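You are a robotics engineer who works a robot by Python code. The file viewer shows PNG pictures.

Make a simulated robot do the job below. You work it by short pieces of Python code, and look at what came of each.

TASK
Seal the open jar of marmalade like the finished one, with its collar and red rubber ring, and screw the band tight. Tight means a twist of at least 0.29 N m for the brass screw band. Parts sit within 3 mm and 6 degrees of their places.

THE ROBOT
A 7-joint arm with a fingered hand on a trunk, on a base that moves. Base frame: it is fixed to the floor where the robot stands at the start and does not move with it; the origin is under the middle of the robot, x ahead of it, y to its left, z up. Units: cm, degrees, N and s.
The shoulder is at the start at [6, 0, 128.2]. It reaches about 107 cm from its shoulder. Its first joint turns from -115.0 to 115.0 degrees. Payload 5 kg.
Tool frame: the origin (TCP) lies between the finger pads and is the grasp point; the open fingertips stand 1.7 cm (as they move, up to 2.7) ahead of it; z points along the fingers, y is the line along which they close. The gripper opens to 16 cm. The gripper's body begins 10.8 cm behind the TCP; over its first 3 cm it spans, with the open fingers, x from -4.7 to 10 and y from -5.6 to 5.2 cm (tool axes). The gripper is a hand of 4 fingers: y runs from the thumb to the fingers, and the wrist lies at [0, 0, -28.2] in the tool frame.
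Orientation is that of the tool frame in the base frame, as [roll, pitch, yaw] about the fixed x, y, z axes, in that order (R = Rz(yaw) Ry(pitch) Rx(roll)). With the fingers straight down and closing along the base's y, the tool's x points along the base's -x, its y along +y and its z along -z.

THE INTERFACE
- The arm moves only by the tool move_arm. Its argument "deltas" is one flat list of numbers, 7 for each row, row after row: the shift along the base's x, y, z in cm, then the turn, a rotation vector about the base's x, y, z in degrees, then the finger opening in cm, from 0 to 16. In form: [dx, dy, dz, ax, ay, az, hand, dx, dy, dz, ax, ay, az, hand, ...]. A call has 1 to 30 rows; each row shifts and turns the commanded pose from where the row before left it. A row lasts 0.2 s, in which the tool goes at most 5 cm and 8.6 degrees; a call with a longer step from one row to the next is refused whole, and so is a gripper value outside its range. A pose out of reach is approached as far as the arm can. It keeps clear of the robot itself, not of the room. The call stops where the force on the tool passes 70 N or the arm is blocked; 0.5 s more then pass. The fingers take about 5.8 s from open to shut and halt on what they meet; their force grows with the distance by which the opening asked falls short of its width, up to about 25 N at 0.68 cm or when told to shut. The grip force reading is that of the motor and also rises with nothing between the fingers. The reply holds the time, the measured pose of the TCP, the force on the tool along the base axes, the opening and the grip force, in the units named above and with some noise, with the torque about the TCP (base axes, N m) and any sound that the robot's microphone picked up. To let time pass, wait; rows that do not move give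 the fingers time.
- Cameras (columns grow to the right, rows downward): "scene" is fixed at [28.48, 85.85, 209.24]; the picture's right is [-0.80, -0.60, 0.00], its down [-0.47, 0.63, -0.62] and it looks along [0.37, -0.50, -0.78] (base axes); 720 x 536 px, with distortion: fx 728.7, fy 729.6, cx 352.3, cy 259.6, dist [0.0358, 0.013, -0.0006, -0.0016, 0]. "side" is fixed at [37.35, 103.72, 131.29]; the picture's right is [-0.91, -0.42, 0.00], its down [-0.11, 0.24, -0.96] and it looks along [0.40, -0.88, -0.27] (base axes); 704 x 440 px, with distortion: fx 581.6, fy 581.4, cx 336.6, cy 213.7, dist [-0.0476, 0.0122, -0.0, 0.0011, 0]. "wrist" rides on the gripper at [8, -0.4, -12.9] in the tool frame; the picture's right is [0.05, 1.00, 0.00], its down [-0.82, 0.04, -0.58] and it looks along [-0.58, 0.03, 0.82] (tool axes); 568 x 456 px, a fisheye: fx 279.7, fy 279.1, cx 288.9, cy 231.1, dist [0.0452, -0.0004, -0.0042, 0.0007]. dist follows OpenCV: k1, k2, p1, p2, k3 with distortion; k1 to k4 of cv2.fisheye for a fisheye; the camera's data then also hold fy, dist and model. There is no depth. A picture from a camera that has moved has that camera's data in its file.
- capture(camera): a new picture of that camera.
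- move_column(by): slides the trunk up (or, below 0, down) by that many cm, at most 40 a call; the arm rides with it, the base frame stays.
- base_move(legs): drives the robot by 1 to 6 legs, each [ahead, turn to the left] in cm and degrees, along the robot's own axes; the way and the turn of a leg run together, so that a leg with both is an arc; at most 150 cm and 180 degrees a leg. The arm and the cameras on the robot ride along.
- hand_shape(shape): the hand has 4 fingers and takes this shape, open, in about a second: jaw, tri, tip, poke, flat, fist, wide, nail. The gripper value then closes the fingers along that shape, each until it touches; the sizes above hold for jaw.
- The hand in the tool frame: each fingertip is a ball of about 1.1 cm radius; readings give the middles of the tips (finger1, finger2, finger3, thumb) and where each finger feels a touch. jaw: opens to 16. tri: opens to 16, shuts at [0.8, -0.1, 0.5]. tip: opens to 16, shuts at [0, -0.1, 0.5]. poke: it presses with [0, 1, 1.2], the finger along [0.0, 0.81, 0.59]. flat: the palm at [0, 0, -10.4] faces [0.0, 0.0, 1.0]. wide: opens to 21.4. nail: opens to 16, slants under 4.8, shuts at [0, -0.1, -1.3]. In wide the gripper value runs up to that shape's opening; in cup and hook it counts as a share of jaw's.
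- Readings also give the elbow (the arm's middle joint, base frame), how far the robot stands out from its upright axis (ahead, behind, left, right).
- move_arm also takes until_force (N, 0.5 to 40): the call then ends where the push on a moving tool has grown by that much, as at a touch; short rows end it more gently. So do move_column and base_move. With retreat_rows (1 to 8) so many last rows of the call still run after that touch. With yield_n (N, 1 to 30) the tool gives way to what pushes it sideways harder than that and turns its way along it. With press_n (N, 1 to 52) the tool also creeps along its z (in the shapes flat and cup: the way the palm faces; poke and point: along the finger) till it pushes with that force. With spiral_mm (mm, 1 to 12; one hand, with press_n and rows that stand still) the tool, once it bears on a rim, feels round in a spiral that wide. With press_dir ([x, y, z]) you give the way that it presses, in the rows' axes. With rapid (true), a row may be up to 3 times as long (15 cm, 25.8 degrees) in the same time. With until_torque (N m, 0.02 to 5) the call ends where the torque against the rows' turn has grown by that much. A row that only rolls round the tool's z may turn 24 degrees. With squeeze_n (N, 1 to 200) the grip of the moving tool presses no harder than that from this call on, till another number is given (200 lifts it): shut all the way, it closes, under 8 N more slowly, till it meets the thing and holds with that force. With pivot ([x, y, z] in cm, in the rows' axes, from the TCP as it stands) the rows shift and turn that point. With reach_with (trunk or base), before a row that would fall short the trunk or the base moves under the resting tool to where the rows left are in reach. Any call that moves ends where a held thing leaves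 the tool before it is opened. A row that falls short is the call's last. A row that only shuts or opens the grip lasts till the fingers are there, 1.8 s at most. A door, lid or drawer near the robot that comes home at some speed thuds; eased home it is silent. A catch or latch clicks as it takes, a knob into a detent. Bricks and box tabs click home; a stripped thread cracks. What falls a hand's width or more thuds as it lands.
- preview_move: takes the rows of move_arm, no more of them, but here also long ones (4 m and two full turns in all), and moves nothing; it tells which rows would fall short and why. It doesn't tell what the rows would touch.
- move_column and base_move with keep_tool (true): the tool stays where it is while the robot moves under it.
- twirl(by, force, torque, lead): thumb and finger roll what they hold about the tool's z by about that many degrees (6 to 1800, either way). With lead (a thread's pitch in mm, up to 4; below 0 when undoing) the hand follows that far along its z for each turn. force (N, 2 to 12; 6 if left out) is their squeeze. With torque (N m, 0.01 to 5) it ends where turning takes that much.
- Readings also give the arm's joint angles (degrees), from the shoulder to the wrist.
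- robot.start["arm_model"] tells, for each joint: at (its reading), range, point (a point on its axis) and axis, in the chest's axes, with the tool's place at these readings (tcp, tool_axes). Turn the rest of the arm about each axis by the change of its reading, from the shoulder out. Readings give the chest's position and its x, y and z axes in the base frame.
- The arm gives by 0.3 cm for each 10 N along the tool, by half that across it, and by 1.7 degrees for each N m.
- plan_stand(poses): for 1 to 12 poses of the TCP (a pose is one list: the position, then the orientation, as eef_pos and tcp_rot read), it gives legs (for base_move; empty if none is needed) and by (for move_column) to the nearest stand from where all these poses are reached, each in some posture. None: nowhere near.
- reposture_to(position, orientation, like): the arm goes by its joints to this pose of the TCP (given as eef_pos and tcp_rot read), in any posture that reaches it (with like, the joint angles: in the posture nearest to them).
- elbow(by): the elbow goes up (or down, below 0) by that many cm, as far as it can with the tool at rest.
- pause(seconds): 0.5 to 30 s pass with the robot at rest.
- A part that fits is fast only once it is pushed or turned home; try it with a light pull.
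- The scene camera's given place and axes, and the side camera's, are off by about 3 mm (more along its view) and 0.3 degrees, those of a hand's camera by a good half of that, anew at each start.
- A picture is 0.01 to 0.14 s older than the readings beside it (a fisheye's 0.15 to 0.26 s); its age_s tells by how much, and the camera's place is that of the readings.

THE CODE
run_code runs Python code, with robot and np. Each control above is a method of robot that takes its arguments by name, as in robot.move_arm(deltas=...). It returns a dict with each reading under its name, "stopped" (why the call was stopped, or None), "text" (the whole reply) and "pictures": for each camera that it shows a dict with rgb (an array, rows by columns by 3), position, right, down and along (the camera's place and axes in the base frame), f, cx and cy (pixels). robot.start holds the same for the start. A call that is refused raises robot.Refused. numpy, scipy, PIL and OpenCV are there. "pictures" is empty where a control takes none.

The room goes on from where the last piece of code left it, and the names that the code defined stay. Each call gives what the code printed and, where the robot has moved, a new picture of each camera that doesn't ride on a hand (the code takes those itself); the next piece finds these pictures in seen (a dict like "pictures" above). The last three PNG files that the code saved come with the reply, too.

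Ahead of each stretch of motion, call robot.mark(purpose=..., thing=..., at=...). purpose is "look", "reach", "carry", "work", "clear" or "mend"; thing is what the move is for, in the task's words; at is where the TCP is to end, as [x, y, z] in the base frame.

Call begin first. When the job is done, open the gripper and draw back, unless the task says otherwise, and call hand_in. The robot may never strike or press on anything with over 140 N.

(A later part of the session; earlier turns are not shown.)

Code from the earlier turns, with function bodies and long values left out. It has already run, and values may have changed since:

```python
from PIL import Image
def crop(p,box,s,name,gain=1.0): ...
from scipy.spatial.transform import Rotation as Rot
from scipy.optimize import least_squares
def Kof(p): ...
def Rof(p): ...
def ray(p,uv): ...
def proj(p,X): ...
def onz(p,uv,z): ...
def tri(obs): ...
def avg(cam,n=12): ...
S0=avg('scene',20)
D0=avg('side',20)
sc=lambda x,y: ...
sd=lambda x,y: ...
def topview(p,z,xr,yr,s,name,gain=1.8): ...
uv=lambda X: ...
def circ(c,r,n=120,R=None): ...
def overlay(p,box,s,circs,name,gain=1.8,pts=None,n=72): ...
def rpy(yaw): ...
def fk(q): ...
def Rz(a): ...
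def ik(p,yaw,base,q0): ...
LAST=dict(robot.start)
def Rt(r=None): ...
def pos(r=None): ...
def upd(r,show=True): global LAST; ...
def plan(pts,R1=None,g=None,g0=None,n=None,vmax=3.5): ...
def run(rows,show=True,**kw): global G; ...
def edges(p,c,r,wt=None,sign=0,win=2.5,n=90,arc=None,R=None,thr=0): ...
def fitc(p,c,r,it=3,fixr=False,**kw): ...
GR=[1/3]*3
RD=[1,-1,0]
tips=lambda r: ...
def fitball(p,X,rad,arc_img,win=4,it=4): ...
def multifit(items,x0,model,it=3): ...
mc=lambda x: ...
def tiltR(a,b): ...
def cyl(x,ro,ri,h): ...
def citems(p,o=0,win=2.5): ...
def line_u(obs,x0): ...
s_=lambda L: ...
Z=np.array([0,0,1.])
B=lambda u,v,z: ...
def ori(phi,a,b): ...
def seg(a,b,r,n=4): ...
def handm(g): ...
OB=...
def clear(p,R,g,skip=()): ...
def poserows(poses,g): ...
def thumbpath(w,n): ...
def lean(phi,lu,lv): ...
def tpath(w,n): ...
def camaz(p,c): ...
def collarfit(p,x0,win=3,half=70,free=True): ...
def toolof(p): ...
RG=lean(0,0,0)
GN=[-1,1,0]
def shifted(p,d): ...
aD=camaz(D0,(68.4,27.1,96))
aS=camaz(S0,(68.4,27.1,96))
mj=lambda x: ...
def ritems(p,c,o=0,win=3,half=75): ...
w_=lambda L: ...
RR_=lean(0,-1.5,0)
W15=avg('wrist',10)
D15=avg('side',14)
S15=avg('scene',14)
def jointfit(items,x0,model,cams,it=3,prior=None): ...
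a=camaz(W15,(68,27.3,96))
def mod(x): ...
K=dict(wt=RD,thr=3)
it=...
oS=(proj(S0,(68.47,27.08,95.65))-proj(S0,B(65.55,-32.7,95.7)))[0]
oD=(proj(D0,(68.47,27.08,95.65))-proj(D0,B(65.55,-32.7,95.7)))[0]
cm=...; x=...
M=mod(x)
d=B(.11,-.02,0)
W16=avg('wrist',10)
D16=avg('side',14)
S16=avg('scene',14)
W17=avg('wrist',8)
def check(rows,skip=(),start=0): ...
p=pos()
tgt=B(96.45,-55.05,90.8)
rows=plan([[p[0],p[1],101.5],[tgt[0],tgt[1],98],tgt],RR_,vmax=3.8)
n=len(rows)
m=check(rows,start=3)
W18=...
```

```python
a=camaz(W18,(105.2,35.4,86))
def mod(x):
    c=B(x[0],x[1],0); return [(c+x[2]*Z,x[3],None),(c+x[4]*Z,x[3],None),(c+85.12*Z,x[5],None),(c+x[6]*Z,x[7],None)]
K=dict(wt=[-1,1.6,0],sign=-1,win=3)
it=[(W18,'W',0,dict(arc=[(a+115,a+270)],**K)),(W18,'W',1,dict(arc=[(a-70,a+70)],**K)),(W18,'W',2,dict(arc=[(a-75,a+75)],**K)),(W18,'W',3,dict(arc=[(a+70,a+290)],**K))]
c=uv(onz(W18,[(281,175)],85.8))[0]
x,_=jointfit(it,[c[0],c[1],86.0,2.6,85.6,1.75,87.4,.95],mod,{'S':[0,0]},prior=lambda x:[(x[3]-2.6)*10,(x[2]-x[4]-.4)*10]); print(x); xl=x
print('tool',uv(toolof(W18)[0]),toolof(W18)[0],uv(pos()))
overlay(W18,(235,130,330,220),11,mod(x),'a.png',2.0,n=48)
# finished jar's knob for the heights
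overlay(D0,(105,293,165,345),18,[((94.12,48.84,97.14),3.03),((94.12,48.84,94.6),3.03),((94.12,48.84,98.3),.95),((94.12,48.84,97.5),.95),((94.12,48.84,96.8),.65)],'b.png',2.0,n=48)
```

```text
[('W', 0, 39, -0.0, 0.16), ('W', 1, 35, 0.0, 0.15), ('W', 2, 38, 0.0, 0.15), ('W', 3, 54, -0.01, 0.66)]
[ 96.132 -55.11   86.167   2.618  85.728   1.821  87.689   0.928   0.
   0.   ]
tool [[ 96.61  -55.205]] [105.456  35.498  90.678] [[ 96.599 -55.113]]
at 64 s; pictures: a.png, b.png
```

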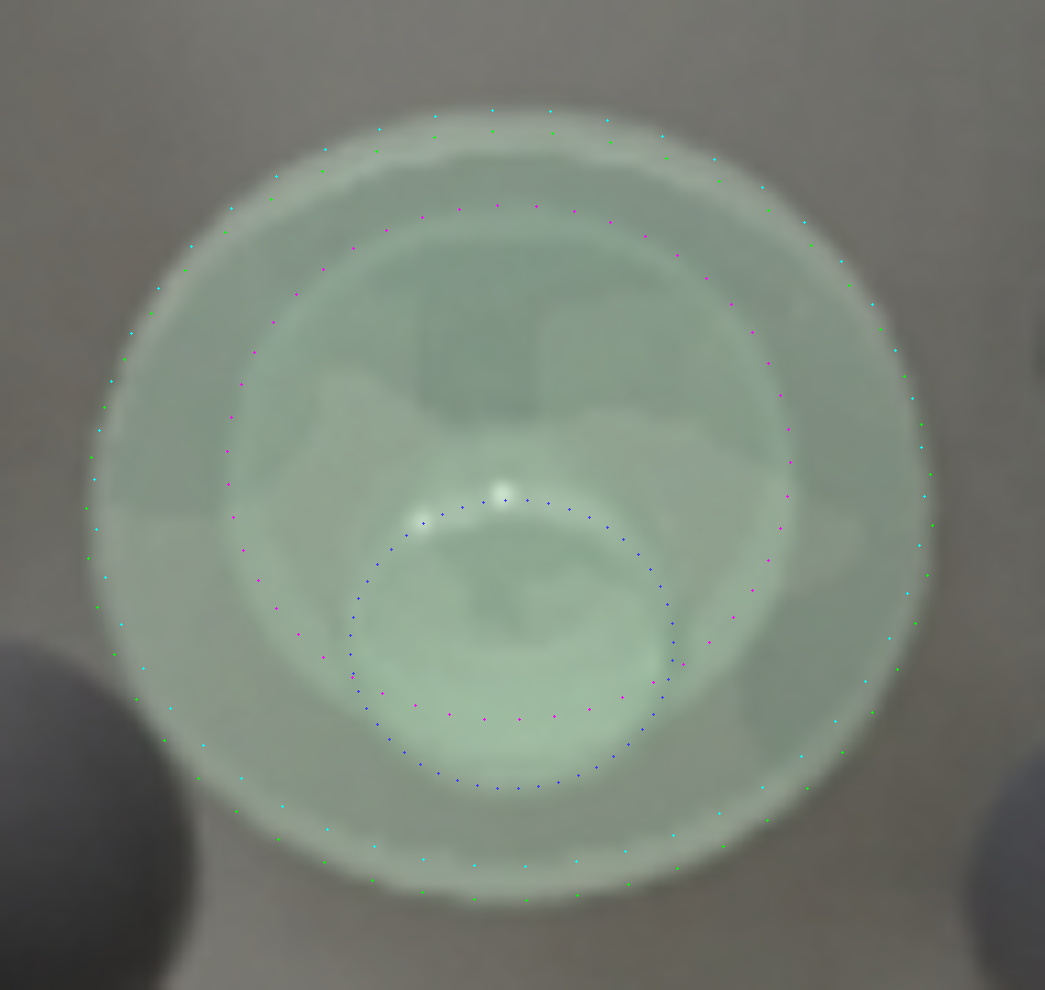

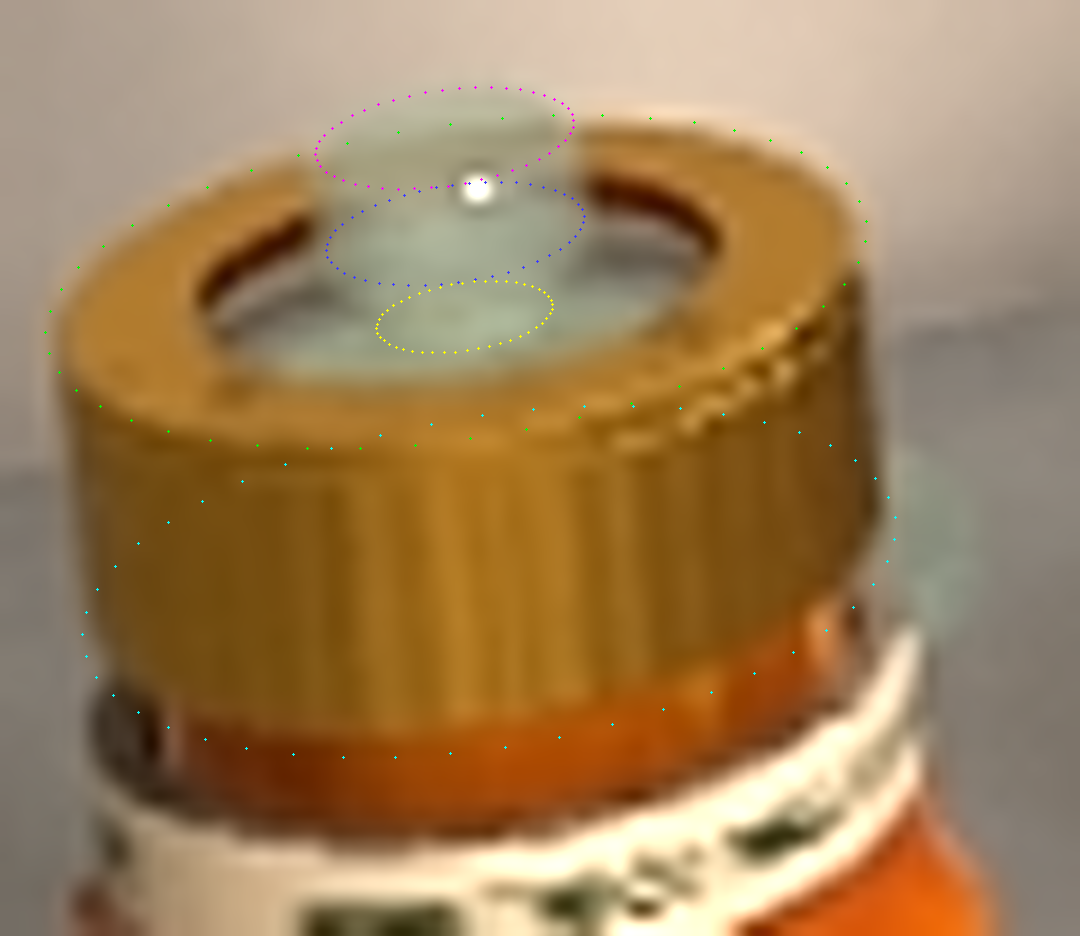

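```python
t,_=toolof(W18)
run(plan([pos()+B(-.33,.07,-1.2),pos()+B(-.33,.07,88.02-90.7)],RR_,3.4,n=7),until_force=2.5)
run([[0,0,0,0,0,0,0]]*2,squeeze_n=5)
W19=avg('wrist',6); L19=LAST
print(uv(toolof(W19)[0]))
tch=LAST.get('touch'); print(tch)
overlay(W19,(200,120,380,280),5,[],'a.png',1.8)
```

```text
clock: 66.0
eef_pos: [105.07, 35.39, 88.13]
tcp_rot: [178.4, 0.3, 138.1]
contact_force: [0.5, 0.1, 0.1]
ft_torque: [0.0, -0.01, 0.02]
finger_gap: 3.5
grip_force: 0.0
shape: jaw
fingertips: [[3.02, 2.77, 0.63], [-0.04, 2.85, 0.59], [-2.97, 2.79, 0.69], [0.04, -2.94, 0.44]]
joint angles: [-6.0, 70.0, 8.7, 59.2, -25.8, 58.2, -34.2]
elbow: [75.38, 19.17, 137.8]
joints allow a turn about the tool's z of: [250.0, -150.0]
trunk travel left (down, up): [-89.1, 9.9]
robot x, y, heading: [34.21, 4.04, 14.1]
stands out: [85.0, 30.2, 34.5, 34.5]
chest position: [34.13, 4.08, 128.17]
chest axes: [[0.9704, 0.2417, -0.0001], [-0.2417, 0.9704, -0.0001], [0.0001, 0.0001, 1.0]] 

clock: 68.3
eef_pos: [105.06, 35.39, 88.13]
tcp_rot: [178.4, 0.3, 138.1]
contact_force: [0.4, 0.6, 1.4]
mean force: [0.05, 0.03, 0.57]
ft_torque: [0.02, 0.05, 0.0]
finger_gap: 1.01
grip_force: 3.7
shape: jaw
fingertips: [[3.08, 0.55, 0.54], [0.04, 1.91, 0.65], [-2.97, 0.75, 0.47], [-0.07, -2.18, 0.38]]
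touch: [[2.41, 0.41, 1.82], [0.11, 1.11, 0.88], -, [0.14, -2.52, 1.96]]
joint angles: [-6.0, 70.0, 8.7, 59.2, -25.8, 58.2, -34.2]
elbow: [75.38, 19.17, 137.8]
joints allow a turn about the tool's z of: [250.0, -150.0]
trunk travel left (down, up): [-89.1, 9.9]
robot x, y, heading: [34.21, 4.04, 14.1]
stands out: [83.8, 30.2, 34.5, 34.5]
chest position: [34.12, 4.08, 128.17]
chest axes: [[0.9704, 0.2417, 0.0], [-0.2417, 0.9704, -0.0001], [0.0, 0.0001, 1.0]] 

[[ 96.168 -55.134]]
[[2.41, 0.41, 1.82], [0.11, 1.11, 0.88], None, [0.14, -2.52, 1.96]]
at 68 s; pictures: scene, side, a.png
```

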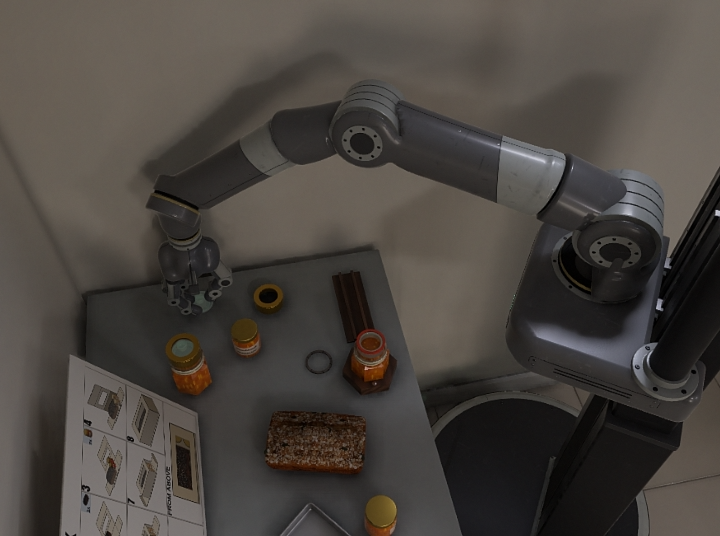

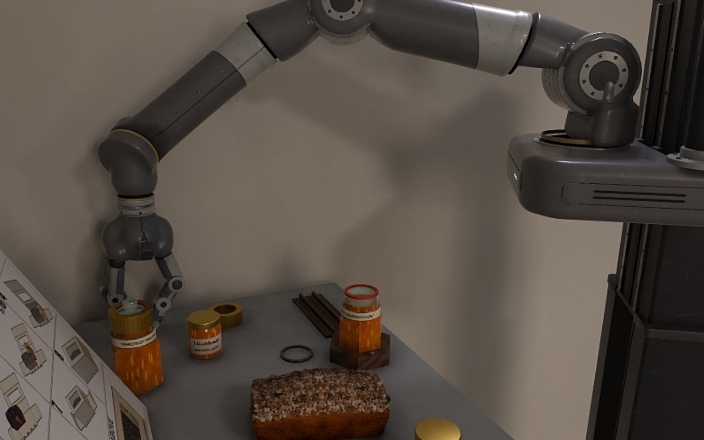

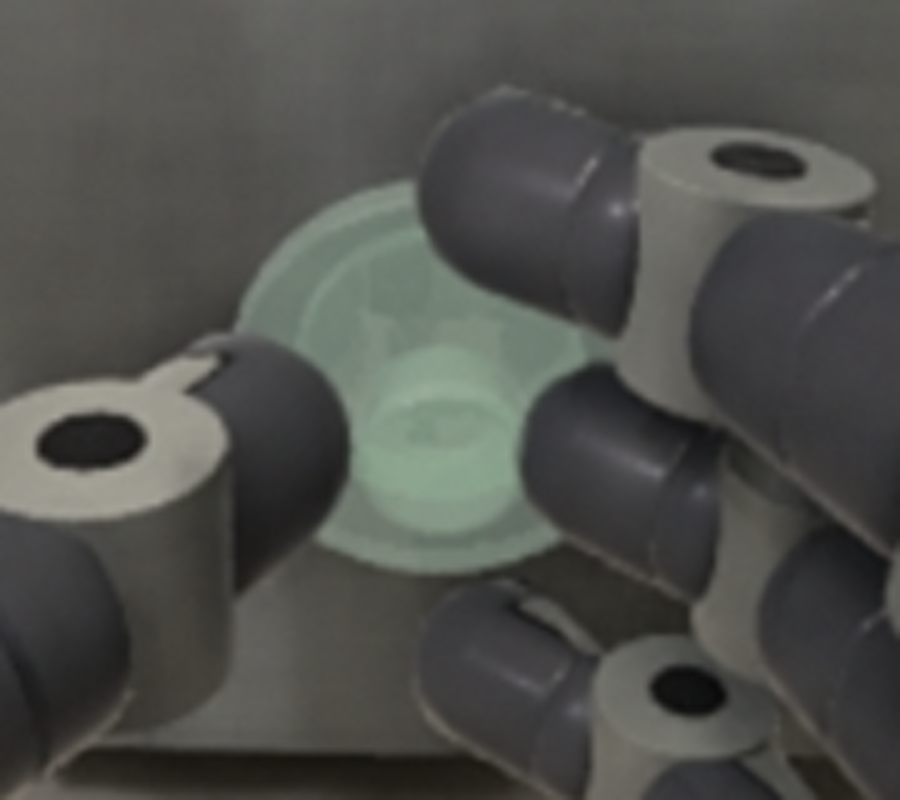

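```python
robot.mark(purpose='mend',thing='glass lid',at=[105.1,35.4,88.3])
rv=np.degrees(Rot.from_matrix(RG@Rt().T).as_rotvec()); d=B(.07,0,.14)
run([[0,0,0,0,0,0,2.5],[*d,*rv,2.5],[0,0,0,0,0,0,2.5],[0,0,0,0,0,0,0],[0,0,0,0,0,0,0]],squeeze_n=5)
W19=avg('wrist',6); L19=LAST
overlay(W19,(200,120,380,280),5,[],'a.png',1.8)
```

```text
clock: 71.6
eef_pos: [105.06, 35.38, 88.2]
tcp_rot: [-179.9, -0.1, 138.5]
contact_force: [0.2, 0.1, 1.6]
mean force: [0.07, -0.12, 0.33]
ft_torque: [0.01, 0.03, -0.03]
finger_gap: 0.83
grip_force: 5.3
shape: jaw
fingertips: [[3.02, 0.77, 0.64], [-0.02, 1.86, 0.76], [-2.93, 0.8, 0.61], [-0.02, -1.9, 0.37]]
touch: [-, [-0.02, 1.02, 0.72], -, [-0.01, -0.89, 0.47]]
joint angles: [-6.6, 71.5, 8.3, 55.9, -26.7, 62.4, -36.2]
elbow: [75.27, 19.81, 136.86]
joints allow a turn about the tool's z of: [240.0, -150.0]
trunk travel left (down, up): [-89.1, 9.9]
robot x, y, heading: [34.21, 4.04, 14.1]
stands out: [84.0, 30.2, 34.5, 34.5]
chest position: [34.13, 4.08, 128.17]
chest axes: [[0.9704, 0.2417, -0.0001], [-0.2417, 0.9704, -0.0001], [0.0, 0.0001, 1.0]]
at 72 s; pictures: scene, side, a.png
```

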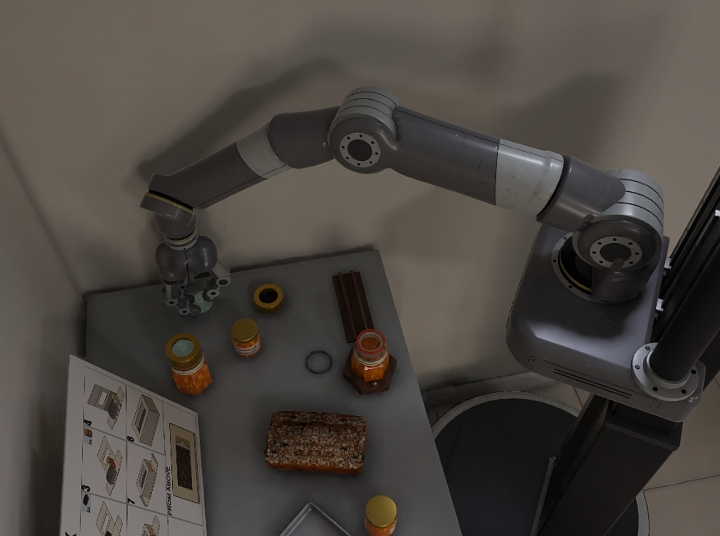

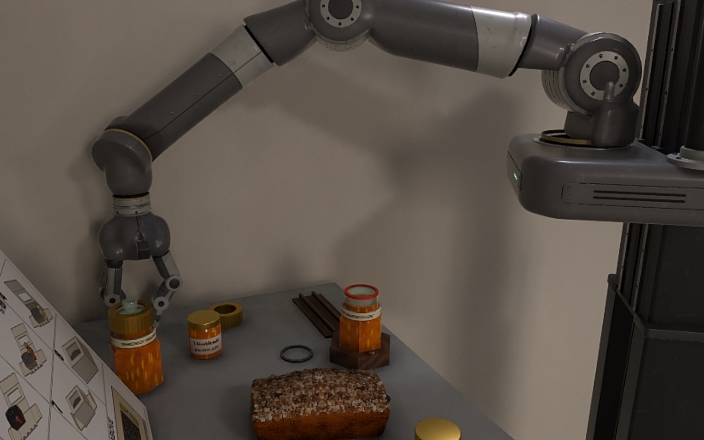

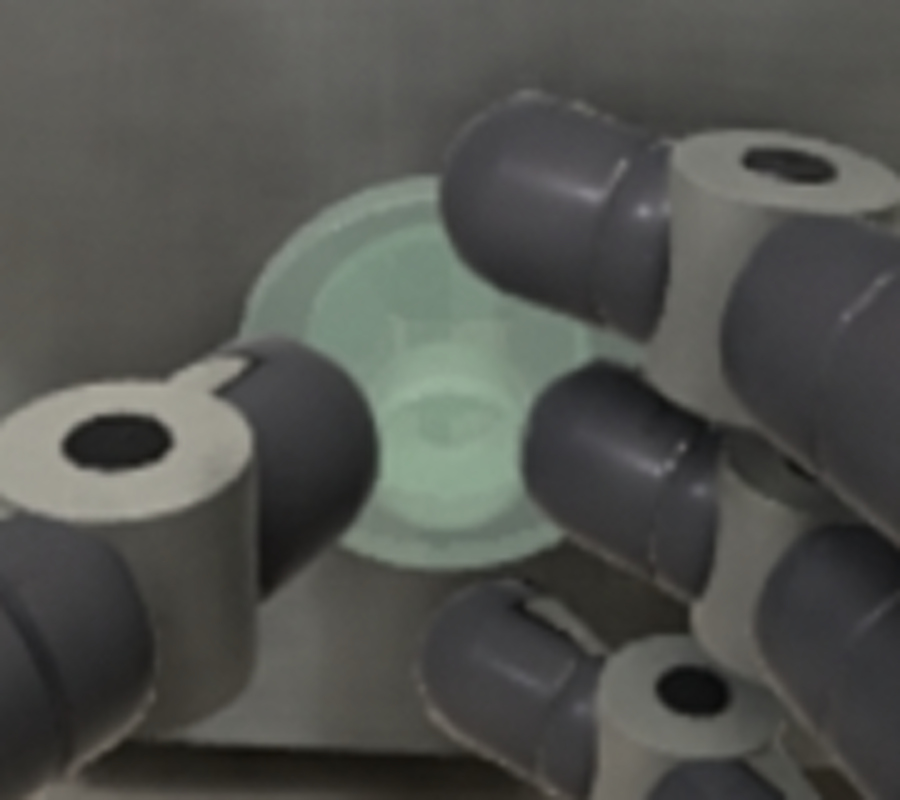

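```python
robot.mark(purpose='carry',thing='glass lid',at=[68.05,27.15,98.6])
run([[0,0,.2,0,0,0,0],[0,0,.3,0,0,0,0],[0,0,.4,0,0,0,0],[0,0,.3,0,0,0,0],[0,0,0,0,0,0,0]])
W20=avg('wrist',6); L20=LAST
a_=overlay(W19,(220,130,360,260),5,[],None,1.8); b_=overlay(W20,(220,130,360,260),5,[],None,1.8); Image.fromarray(np.hstack([a_,b_])).save('a.png')
```

```text
clock: 72.8
eef_pos: [105.08, 35.43, 89.53]
tcp_rot: [-179.9, -0.1, 138.5]
contact_force: [0.1, 0.2, 0.2]
ft_torque: [0.02, 0.01, -0.01]
finger_gap: 0.72
grip_force: 5.0
shape: jaw
fingertips: [[3.08, 0.76, 0.57], [-0.02, 1.86, 0.76], [-3.01, 0.74, 0.65], [-0.02, -1.9, 0.37]]
touch: [-, [0.01, 1.02, 0.76], -, [0.0, -0.9, 0.59]]
joint angles: [-6.6, 70.2, 8.3, 56.4, -26.8, 63.3, -36.5]
elbow: [74.75, 19.39, 137.73]
joints allow a turn about the tool's z of: [250.0, -150.0]
trunk travel left (down, up): [-89.1, 9.9]
robot x, y, heading: [34.21, 4.04, 14.1]
stands out: [83.9, 30.2, 34.5, 34.5]
chest position: [34.13, 4.08, 128.17]
chest axes: [[0.9704, 0.2417, -0.0001], [-0.2417, 0.9704, -0.0001], [0.0001, 0.0001, 1.0]]
at 73 s; pictures: scene, side, a.png
```

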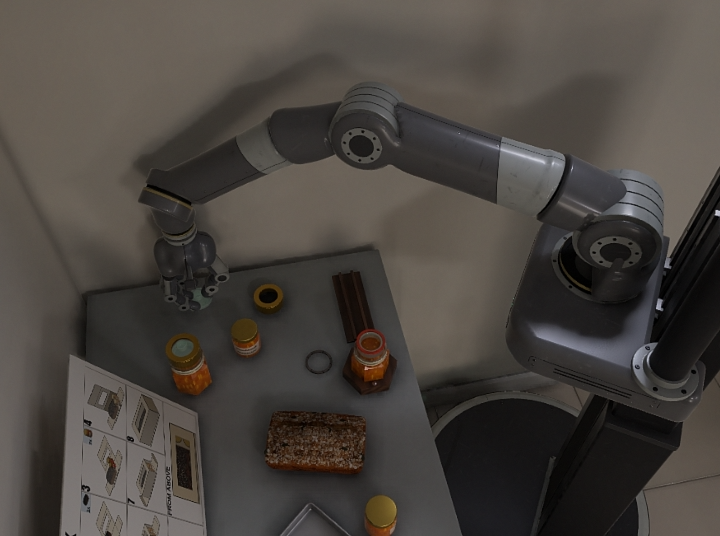

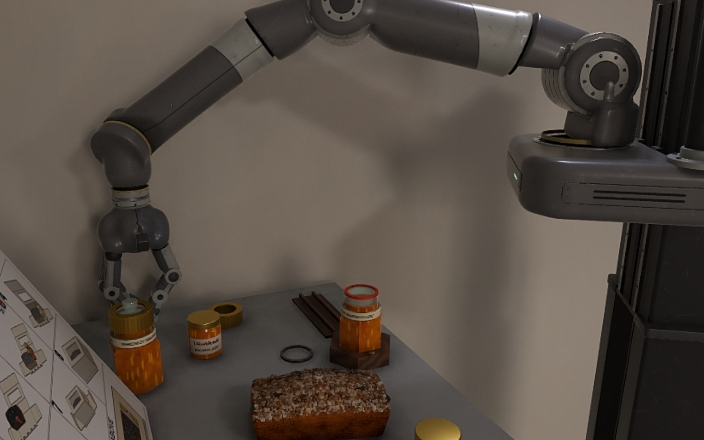

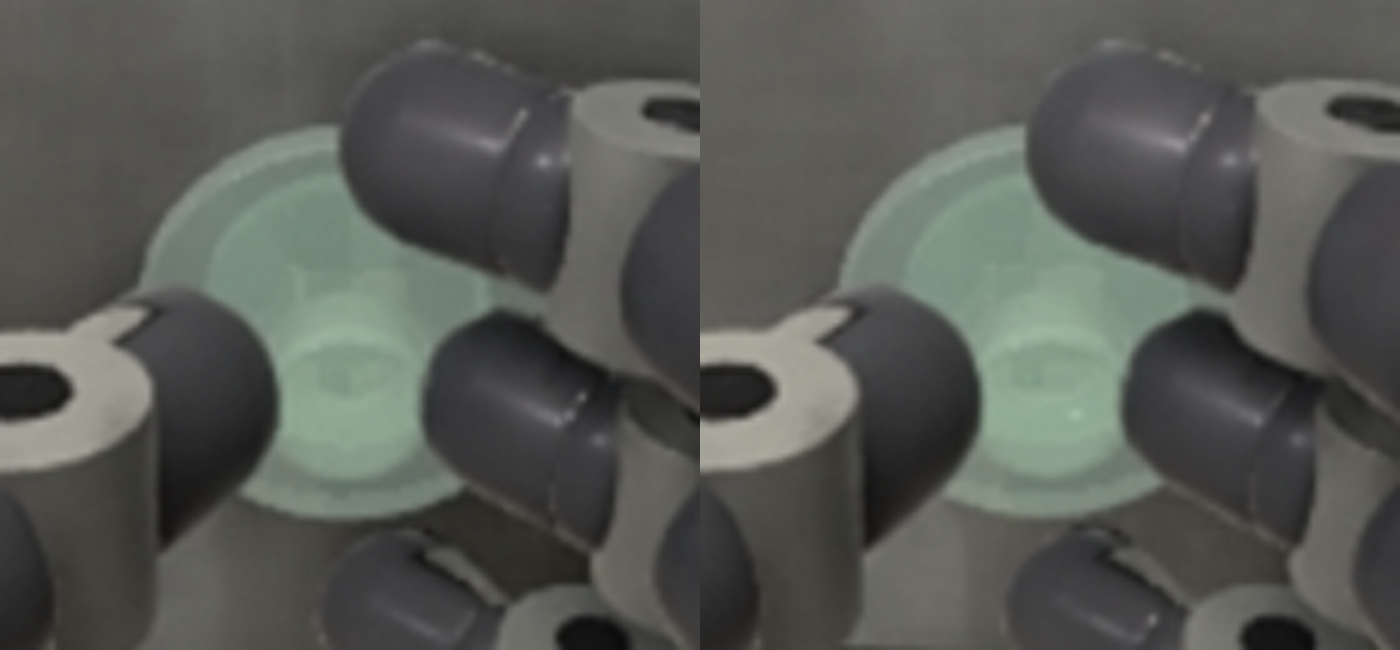

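```python
upd(robot.pause(seconds=1.0))
W21=avg('wrist',8); L21=LAST
def lidfit(p,x0=(0,-.1,2.0,0)):
    t,R=toolof(p); a=camaz(p,t)
    def mod(x):
        c=t+R@np.array(x[:3]); T=tiltR(x[3],0); n=T[:,2]
        return [(c,xl[3],T),(c-n*(xl[2]-xl[4]),xl[3],T),(c-n*(xl[2]-85.12),xl[5],T),(c+n*(xl[6]-xl[2]),xl[7],T)]
    K=dict(wt=[-1,1.6,0],sign=-1,win=2.5)
    it=[(p,'W',0,dict(arc=[(a+148,a+208)],**K)),(p,'W',1,dict(arc=[(a+8,a+70)],**K)),(p,'W',2,dict(arc=[(a+5,a+80)],**K)),(p,'W',3,dict(arc=[(a+125,a+235)],**K))]
    return jointfit(it,list(x0),mod,{'S':[0,0]},prior=lambda x:[x[3]*3])[0][:4]
for p in (W19,W20,W21): print(lidfit(p))
a_=overlay(W20,(220,130,360,260),5,[],None,1.8); b_=overlay(W21,(220,130,360,260),5,[],None,1.8); Image.fromarray(np.hstack([a_,b_])).save('a.png')
```

```text
clock: 73.8
eef_pos: [105.08, 35.47, 89.51]
tcp_rot: [-179.9, -0.1, 138.5]
contact_force: [-0.7, 0.2, -0.8]
mean force: [-0.19, -0.23, -0.5]
ft_torque: [-0.04, 0.01, 0.01]
finger_gap: 0.72
grip_force: 5.3
shape: jaw
fingertips: [[3.08, 0.76, 0.57], [-0.02, 1.86, 0.76], [-3.01, 0.74, 0.65], [-0.02, -1.9, 0.37]]
touch: [-, [0.02, 1.03, 0.78], -, [-0.02, -0.95, 0.77]]
joint angles: [-6.6, 70.3, 8.3, 56.4, -26.8, 63.3, -36.5]
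elbow: [74.75, 19.39, 137.73]
trunk travel left (down, up): [-89.1, 9.9]
robot x, y, heading: [34.21, 4.04, 14.1]
stands out: [83.9, 30.2, 34.5, 34.5]
chest position: [34.14, 4.09, 128.17]
chest axes: [[0.9704, 0.2417, -0.0002], [-0.2417, 0.9704, -0.0001], [0.0001, 0.0002, 1.0]] 

[('W', 0, 15, 0.2, 0.11), ('W', 1, 15, -0.1, 0.12), ('W', 2, 19, 0.1, 0.18), ('W', 3, 28, -0.1, 0.17)]
[-0.066 -0.065  1.977  0.201]
[('W', 0, 15, 0.11, 0.25), ('W', 1, 15, -0.07, 0.15), ('W', 2, 18, 0.01, 0.29), ('W', 3, 28, -0.01, 0.23)]
[-0.041 -0.058  1.998  0.121]
[('W', 0, 15, 0.19, 0.27), ('W', 1, 15, -0.09, 0.13), ('W', 2, 18, 0.1, 0.24), ('W', 3, 28, -0.1, 0.27)]
[-0.053 -0.062  2.018  0.15 ]
at 74 s; pictures: scene, side, a.png
```

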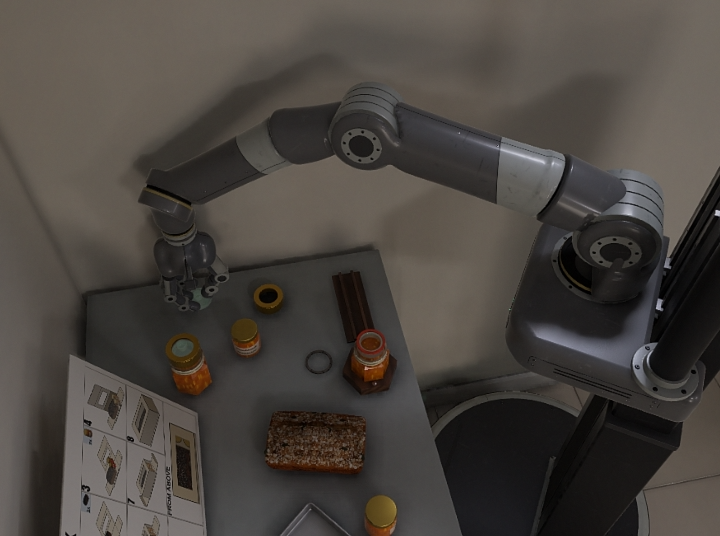

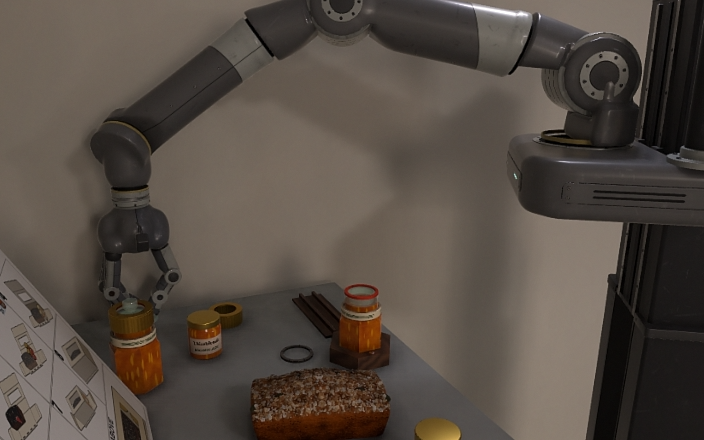

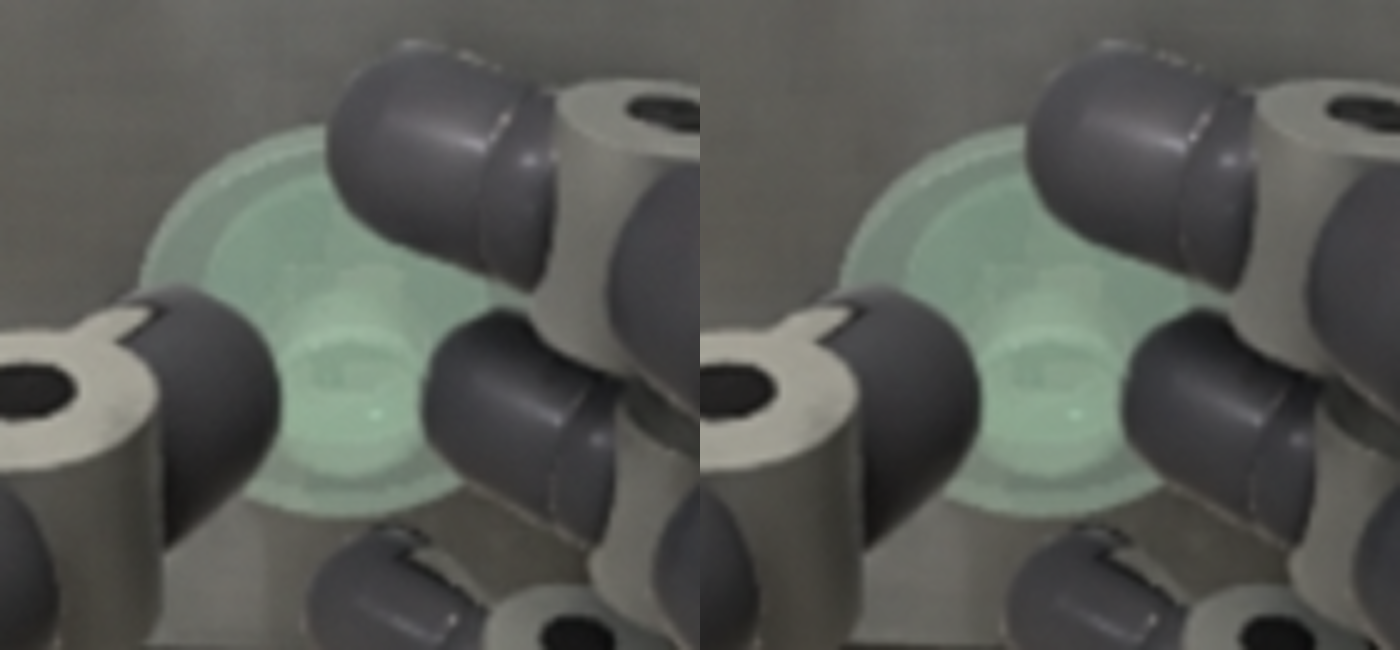

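```python
p=pos()
rows=plan([p+B(-.5,.8,9),[68.05,27.2,103],[68.05,27.2,100.2]],RG,vmax=3.2)
print(len(rows),check(rows,skip=('lid',)))
run(np.vstack([rows,[[0,0,0,0,0,0,0]]*2]))
W22=avg('wrist',10); L22=LAST; D22=avg('side',14); S22=avg('scene',14)
overlay(W22,(220,120,360,260),8,[],'a.png',1.6)
overlay(D22,(325,255,400,325),13,[],'b.png',1.8)
overlay(S22,(335,305,410,375),13,[],'c.png',1.8)
```

```text
22 {'wall': 2.0, 'fingz': 2.8, 'band': 4, 'small': 4, 'jar': 2.0, 'grey': 4, 'fin': 4, 'lid': 4}
clock: 78.7
eef_pos: [68.0, 27.04, 99.92]
tcp_rot: [-179.9, -0.1, 138.5]
contact_force: [-0.7, -0.8, -1.0]
mean force: [0.31, 0.04, -1.1]
ft_torque: [0.0, 0.01, -0.01]
finger_gap: 0.71
grip_force: 5.0
shape: jaw
fingertips: [[3.08, 0.76, 0.57], [-0.02, 1.86, 0.76], [-3.01, 0.74, 0.65], [-0.02, -1.9, 0.37]]
touch: [-, [-0.08, 1.05, 0.86], -, [0.1, -0.98, 0.56]]
joint angles: [-13.0, 20.4, 11.0, 137.8, -16.6, 26.2, -8.6]
elbow: [54.96, 13.93, 162.93]
joints allow a turn about the tool's z of: [290.0, -200.0]
trunk travel left (down, up): [-89.1, 9.9]
robot x, y, heading: [34.21, 4.04, 14.1]
stands out: [46.0, 30.2, 34.5, 34.5]
chest position: [34.11, 4.08, 128.17]
chest axes: [[0.9704, 0.2417, 0.0], [-0.2417, 0.9704, -0.0001], [-0.0001, 0.0001, 1.0]]
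at 79 s; pictures: scene, side, a.png, b.png, c.png
```

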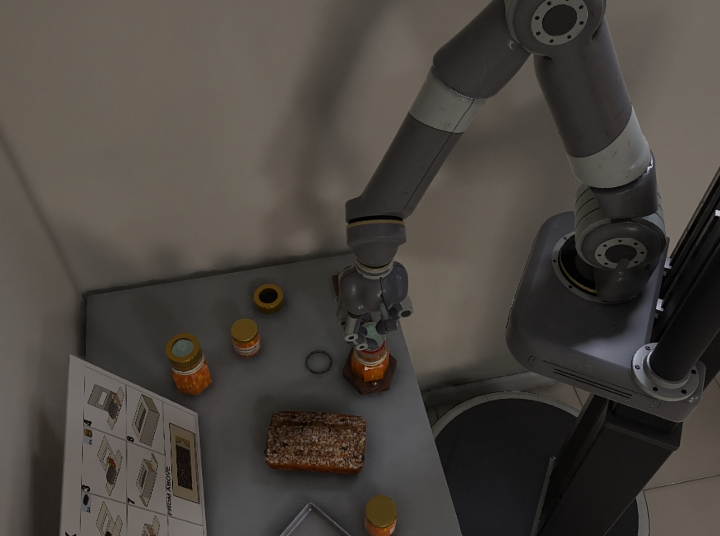

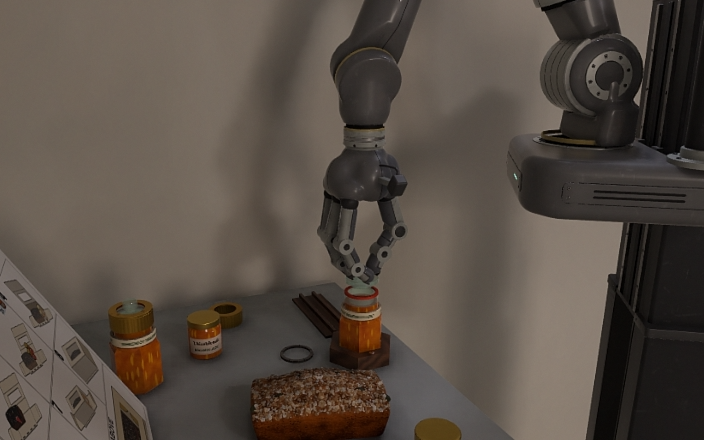

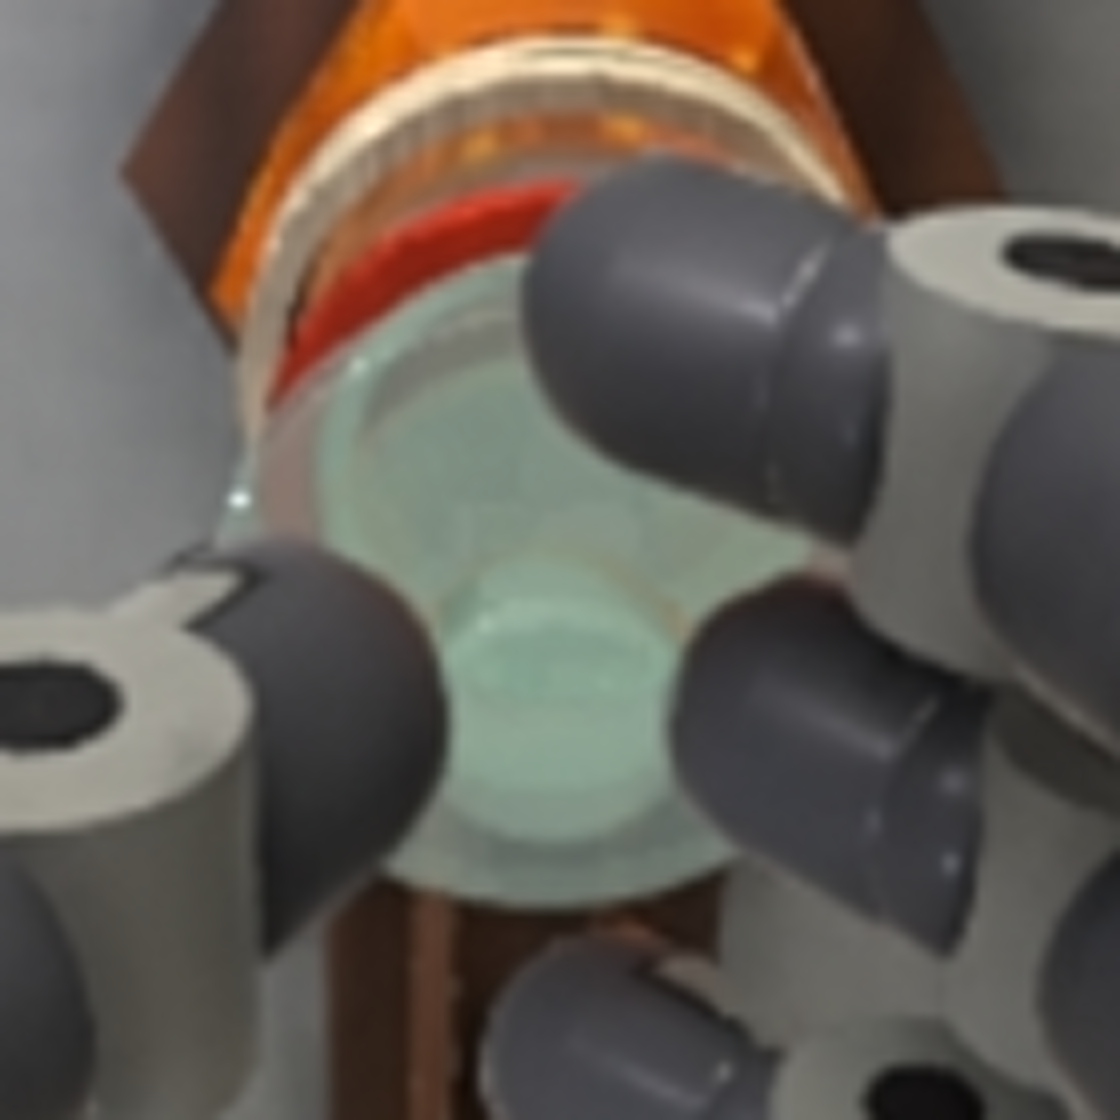

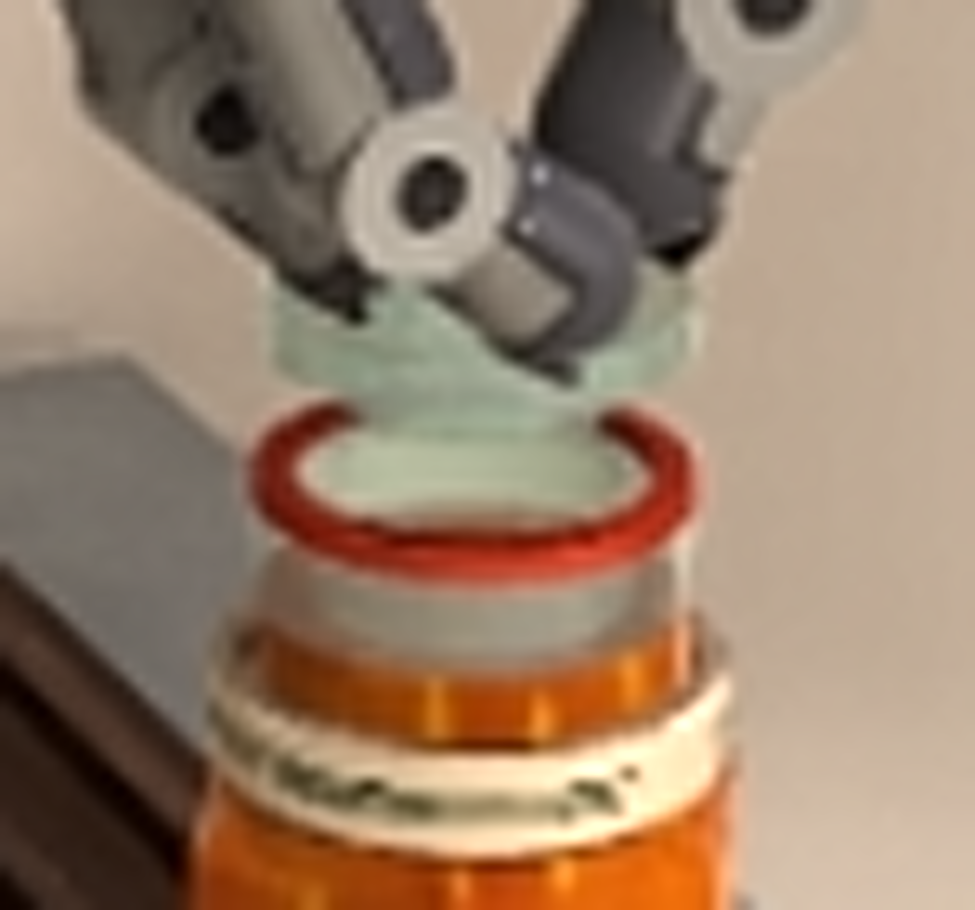

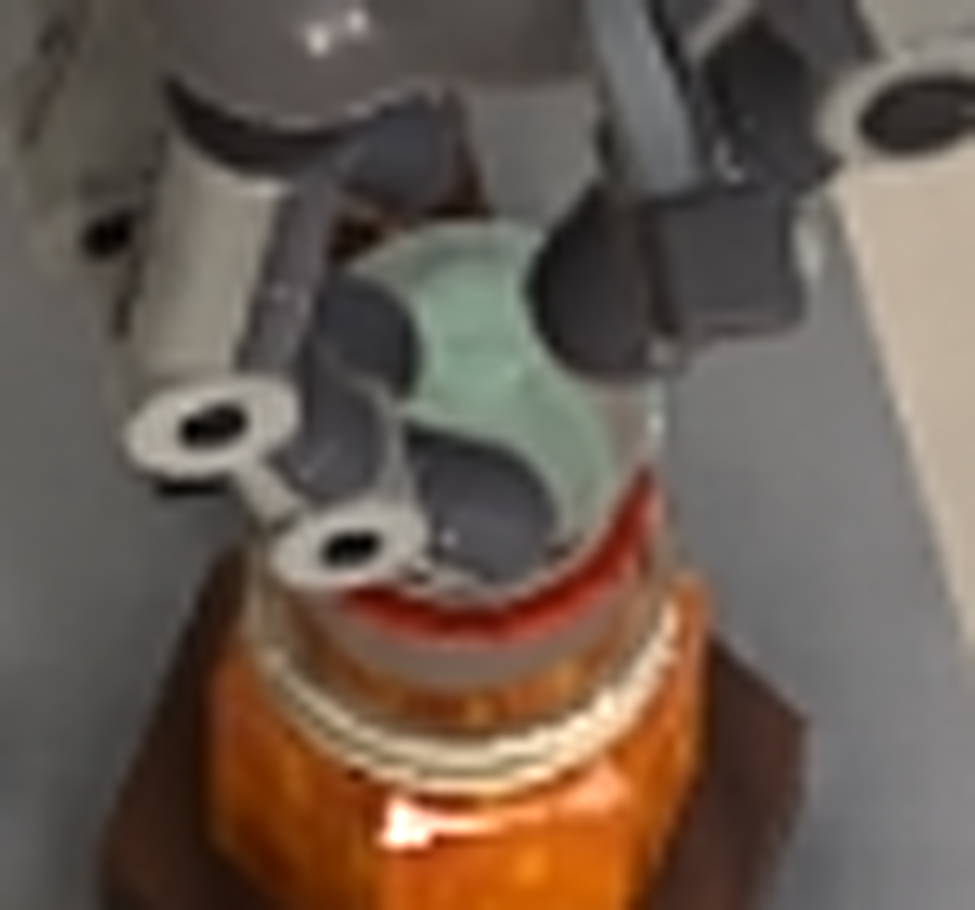

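```python
a=camaz(W17,(68,27.3,96))
def jarmod(x):
    r=B(x[0],x[1],x[2]); c=B(x[3],x[4],x[5])
    return [(r,2.6,None),(r,x[6],None),(r-.3*Z,2.6,None),(c,3.09,None)]
def jaritems(p,key,full):
    a=camaz(p,(68,27.3,96)); K=dict(wt=RD,thr=3)
    it=[(p,key,2,dict(sign=-1,arc=[(a-60 if full else a+3,a+62)],**K)),(p,key,3,dict(wt=[0,0,1],sign=-1,arc=[(a-52,a+58)],win=3))]
    if full: it+=[(p,key,0,dict(sign=-1,arc=[(a+80,a+280)],**K)),(p,key,1,dict(sign=1,arc=[(a-70,a+70)],**K))]
    return it
xj17,_=jointfit(jaritems(W17,'W',True),[65.45,-32.85,96.0,65.45,-32.85,92.4,2.12],jarmod,{'S':[0,0]},prior=lambda x:[(x[2]-x[5]-3.65)*20]); print(xj17,uv(toolof(W17)[0]),toolof(W17)[0][2])
def jarin(p):
    m=lambda d:[(c+B(*d[:3]),r,R) for c,r,R in jarmod(xj17)]
    d,_=jointfit(jaritems(p,'W',False),[0,0,0],m,{'S':[0,0]},prior=lambda d:[d[2]*8]); return d[:3]
d=jarin(W22); l=lidfit(W22); t,R=toolof(W22); lc=t+R@l[:3]; lc0=t+R@np.array([-.05,-.06,2.01])
print('d',d,'lid in tool',l); print('ring',xj17[:3]+d,'lid',uv(lc),lc[2],uv(lc0),'tool',uv(t),t[2],uv(pos()))
```

```text
[('W', 2, 31, -0.09, 0.31), ('W', 3, 28, -0.0, 0.15), ('W', 0, 50, 0.09, 0.24), ('W', 1, 35, -0.01, 0.14)]
[ 65.545 -32.766  96.161  65.563 -32.853  92.512   2.148   0.      0.   ] [[ 65.662 -32.801]] 96.52913126437481
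[('W', 2, 15, -0.01, 0.2), ('W', 3, 28, 0.0, 0.26)]
[('W', 0, 15, 0.1, 0.23), ('W', 1, 14, -0.16, 1.07), ('W', 2, 16, 0.14, 1.03), ('W', 3, 28, -0.02, 0.19)]
d [-0.145 -0.014 -0.   ] lid in tool [-0.073 -0.096  2.045  0.038]
ring [ 65.4   -32.78   96.161] lid [[ 65.284 -32.997]] 98.10783248953162 [[ 65.32  -32.974]] tool [[ 65.387 -32.925]] 100.15271987611241 [[ 65.397 -32.839]]
at 79 s; pictures: none, as the robot has not moved
```

```python
d=B(.1,.14,0)
run([[d[0],d[1],-.25,0,0,0,0],[0,0,-.25,0,0,0,0]]+[[0,0,-.13,0,0,0,0]]*11,until_force=2.5)
W23=avg('wrist',10); L23=LAST; D23=avg('side',14); S23=avg('scene',14)
overlay(W23,(220,120,360,260),8,[],'a.png',1.6)
overlay(D23,(325,255,400,325),13,[],'b.png',1.8)
```

```text
clock: 81.7
eef_pos: [68.05, 27.14, 98.52]
tcp_rot: [-179.9, -0.1, 138.5]
contact_force: [0.4, 0.7, -0.2]
ft_torque: [0.05, -0.03, 0.0]
finger_gap: 0.7
grip_force: 5.4
shape: jaw
fingertips: [[3.08, 0.76, 0.57], [0.01, 1.82, 0.74], [-3.01, 0.74, 0.65], [-0.02, -1.9, 0.37]]
touch: [-, [0.04, 0.97, 0.85], -, [-0.03, -0.82, 0.54]]
joint angles: [-14.3, 22.9, 9.9, 137.7, -17.0, 23.2, -6.4]
elbow: [55.86, 15.38, 162.19]
joints allow a turn about the tool's z of: [290.0, -200.0]
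trunk travel left (down, up): [-89.1, 9.9]
robot x, y, heading: [34.21, 4.04, 14.1]
stands out: [46.0, 30.2, 34.5, 34.5]
chest position: [34.12, 4.08, 128.17]
chest axes: [[0.9704, 0.2417, 0.0], [-0.2417, 0.9704, -0.0001], [0.0, 0.0001, 1.0]]
stopped in row 12: the force on the tool changed by as much as was asked; the commanded pose now lies on the row's line, as far along as the tool got
at 82 s; pictures: scene, side, a.png, b.png
```

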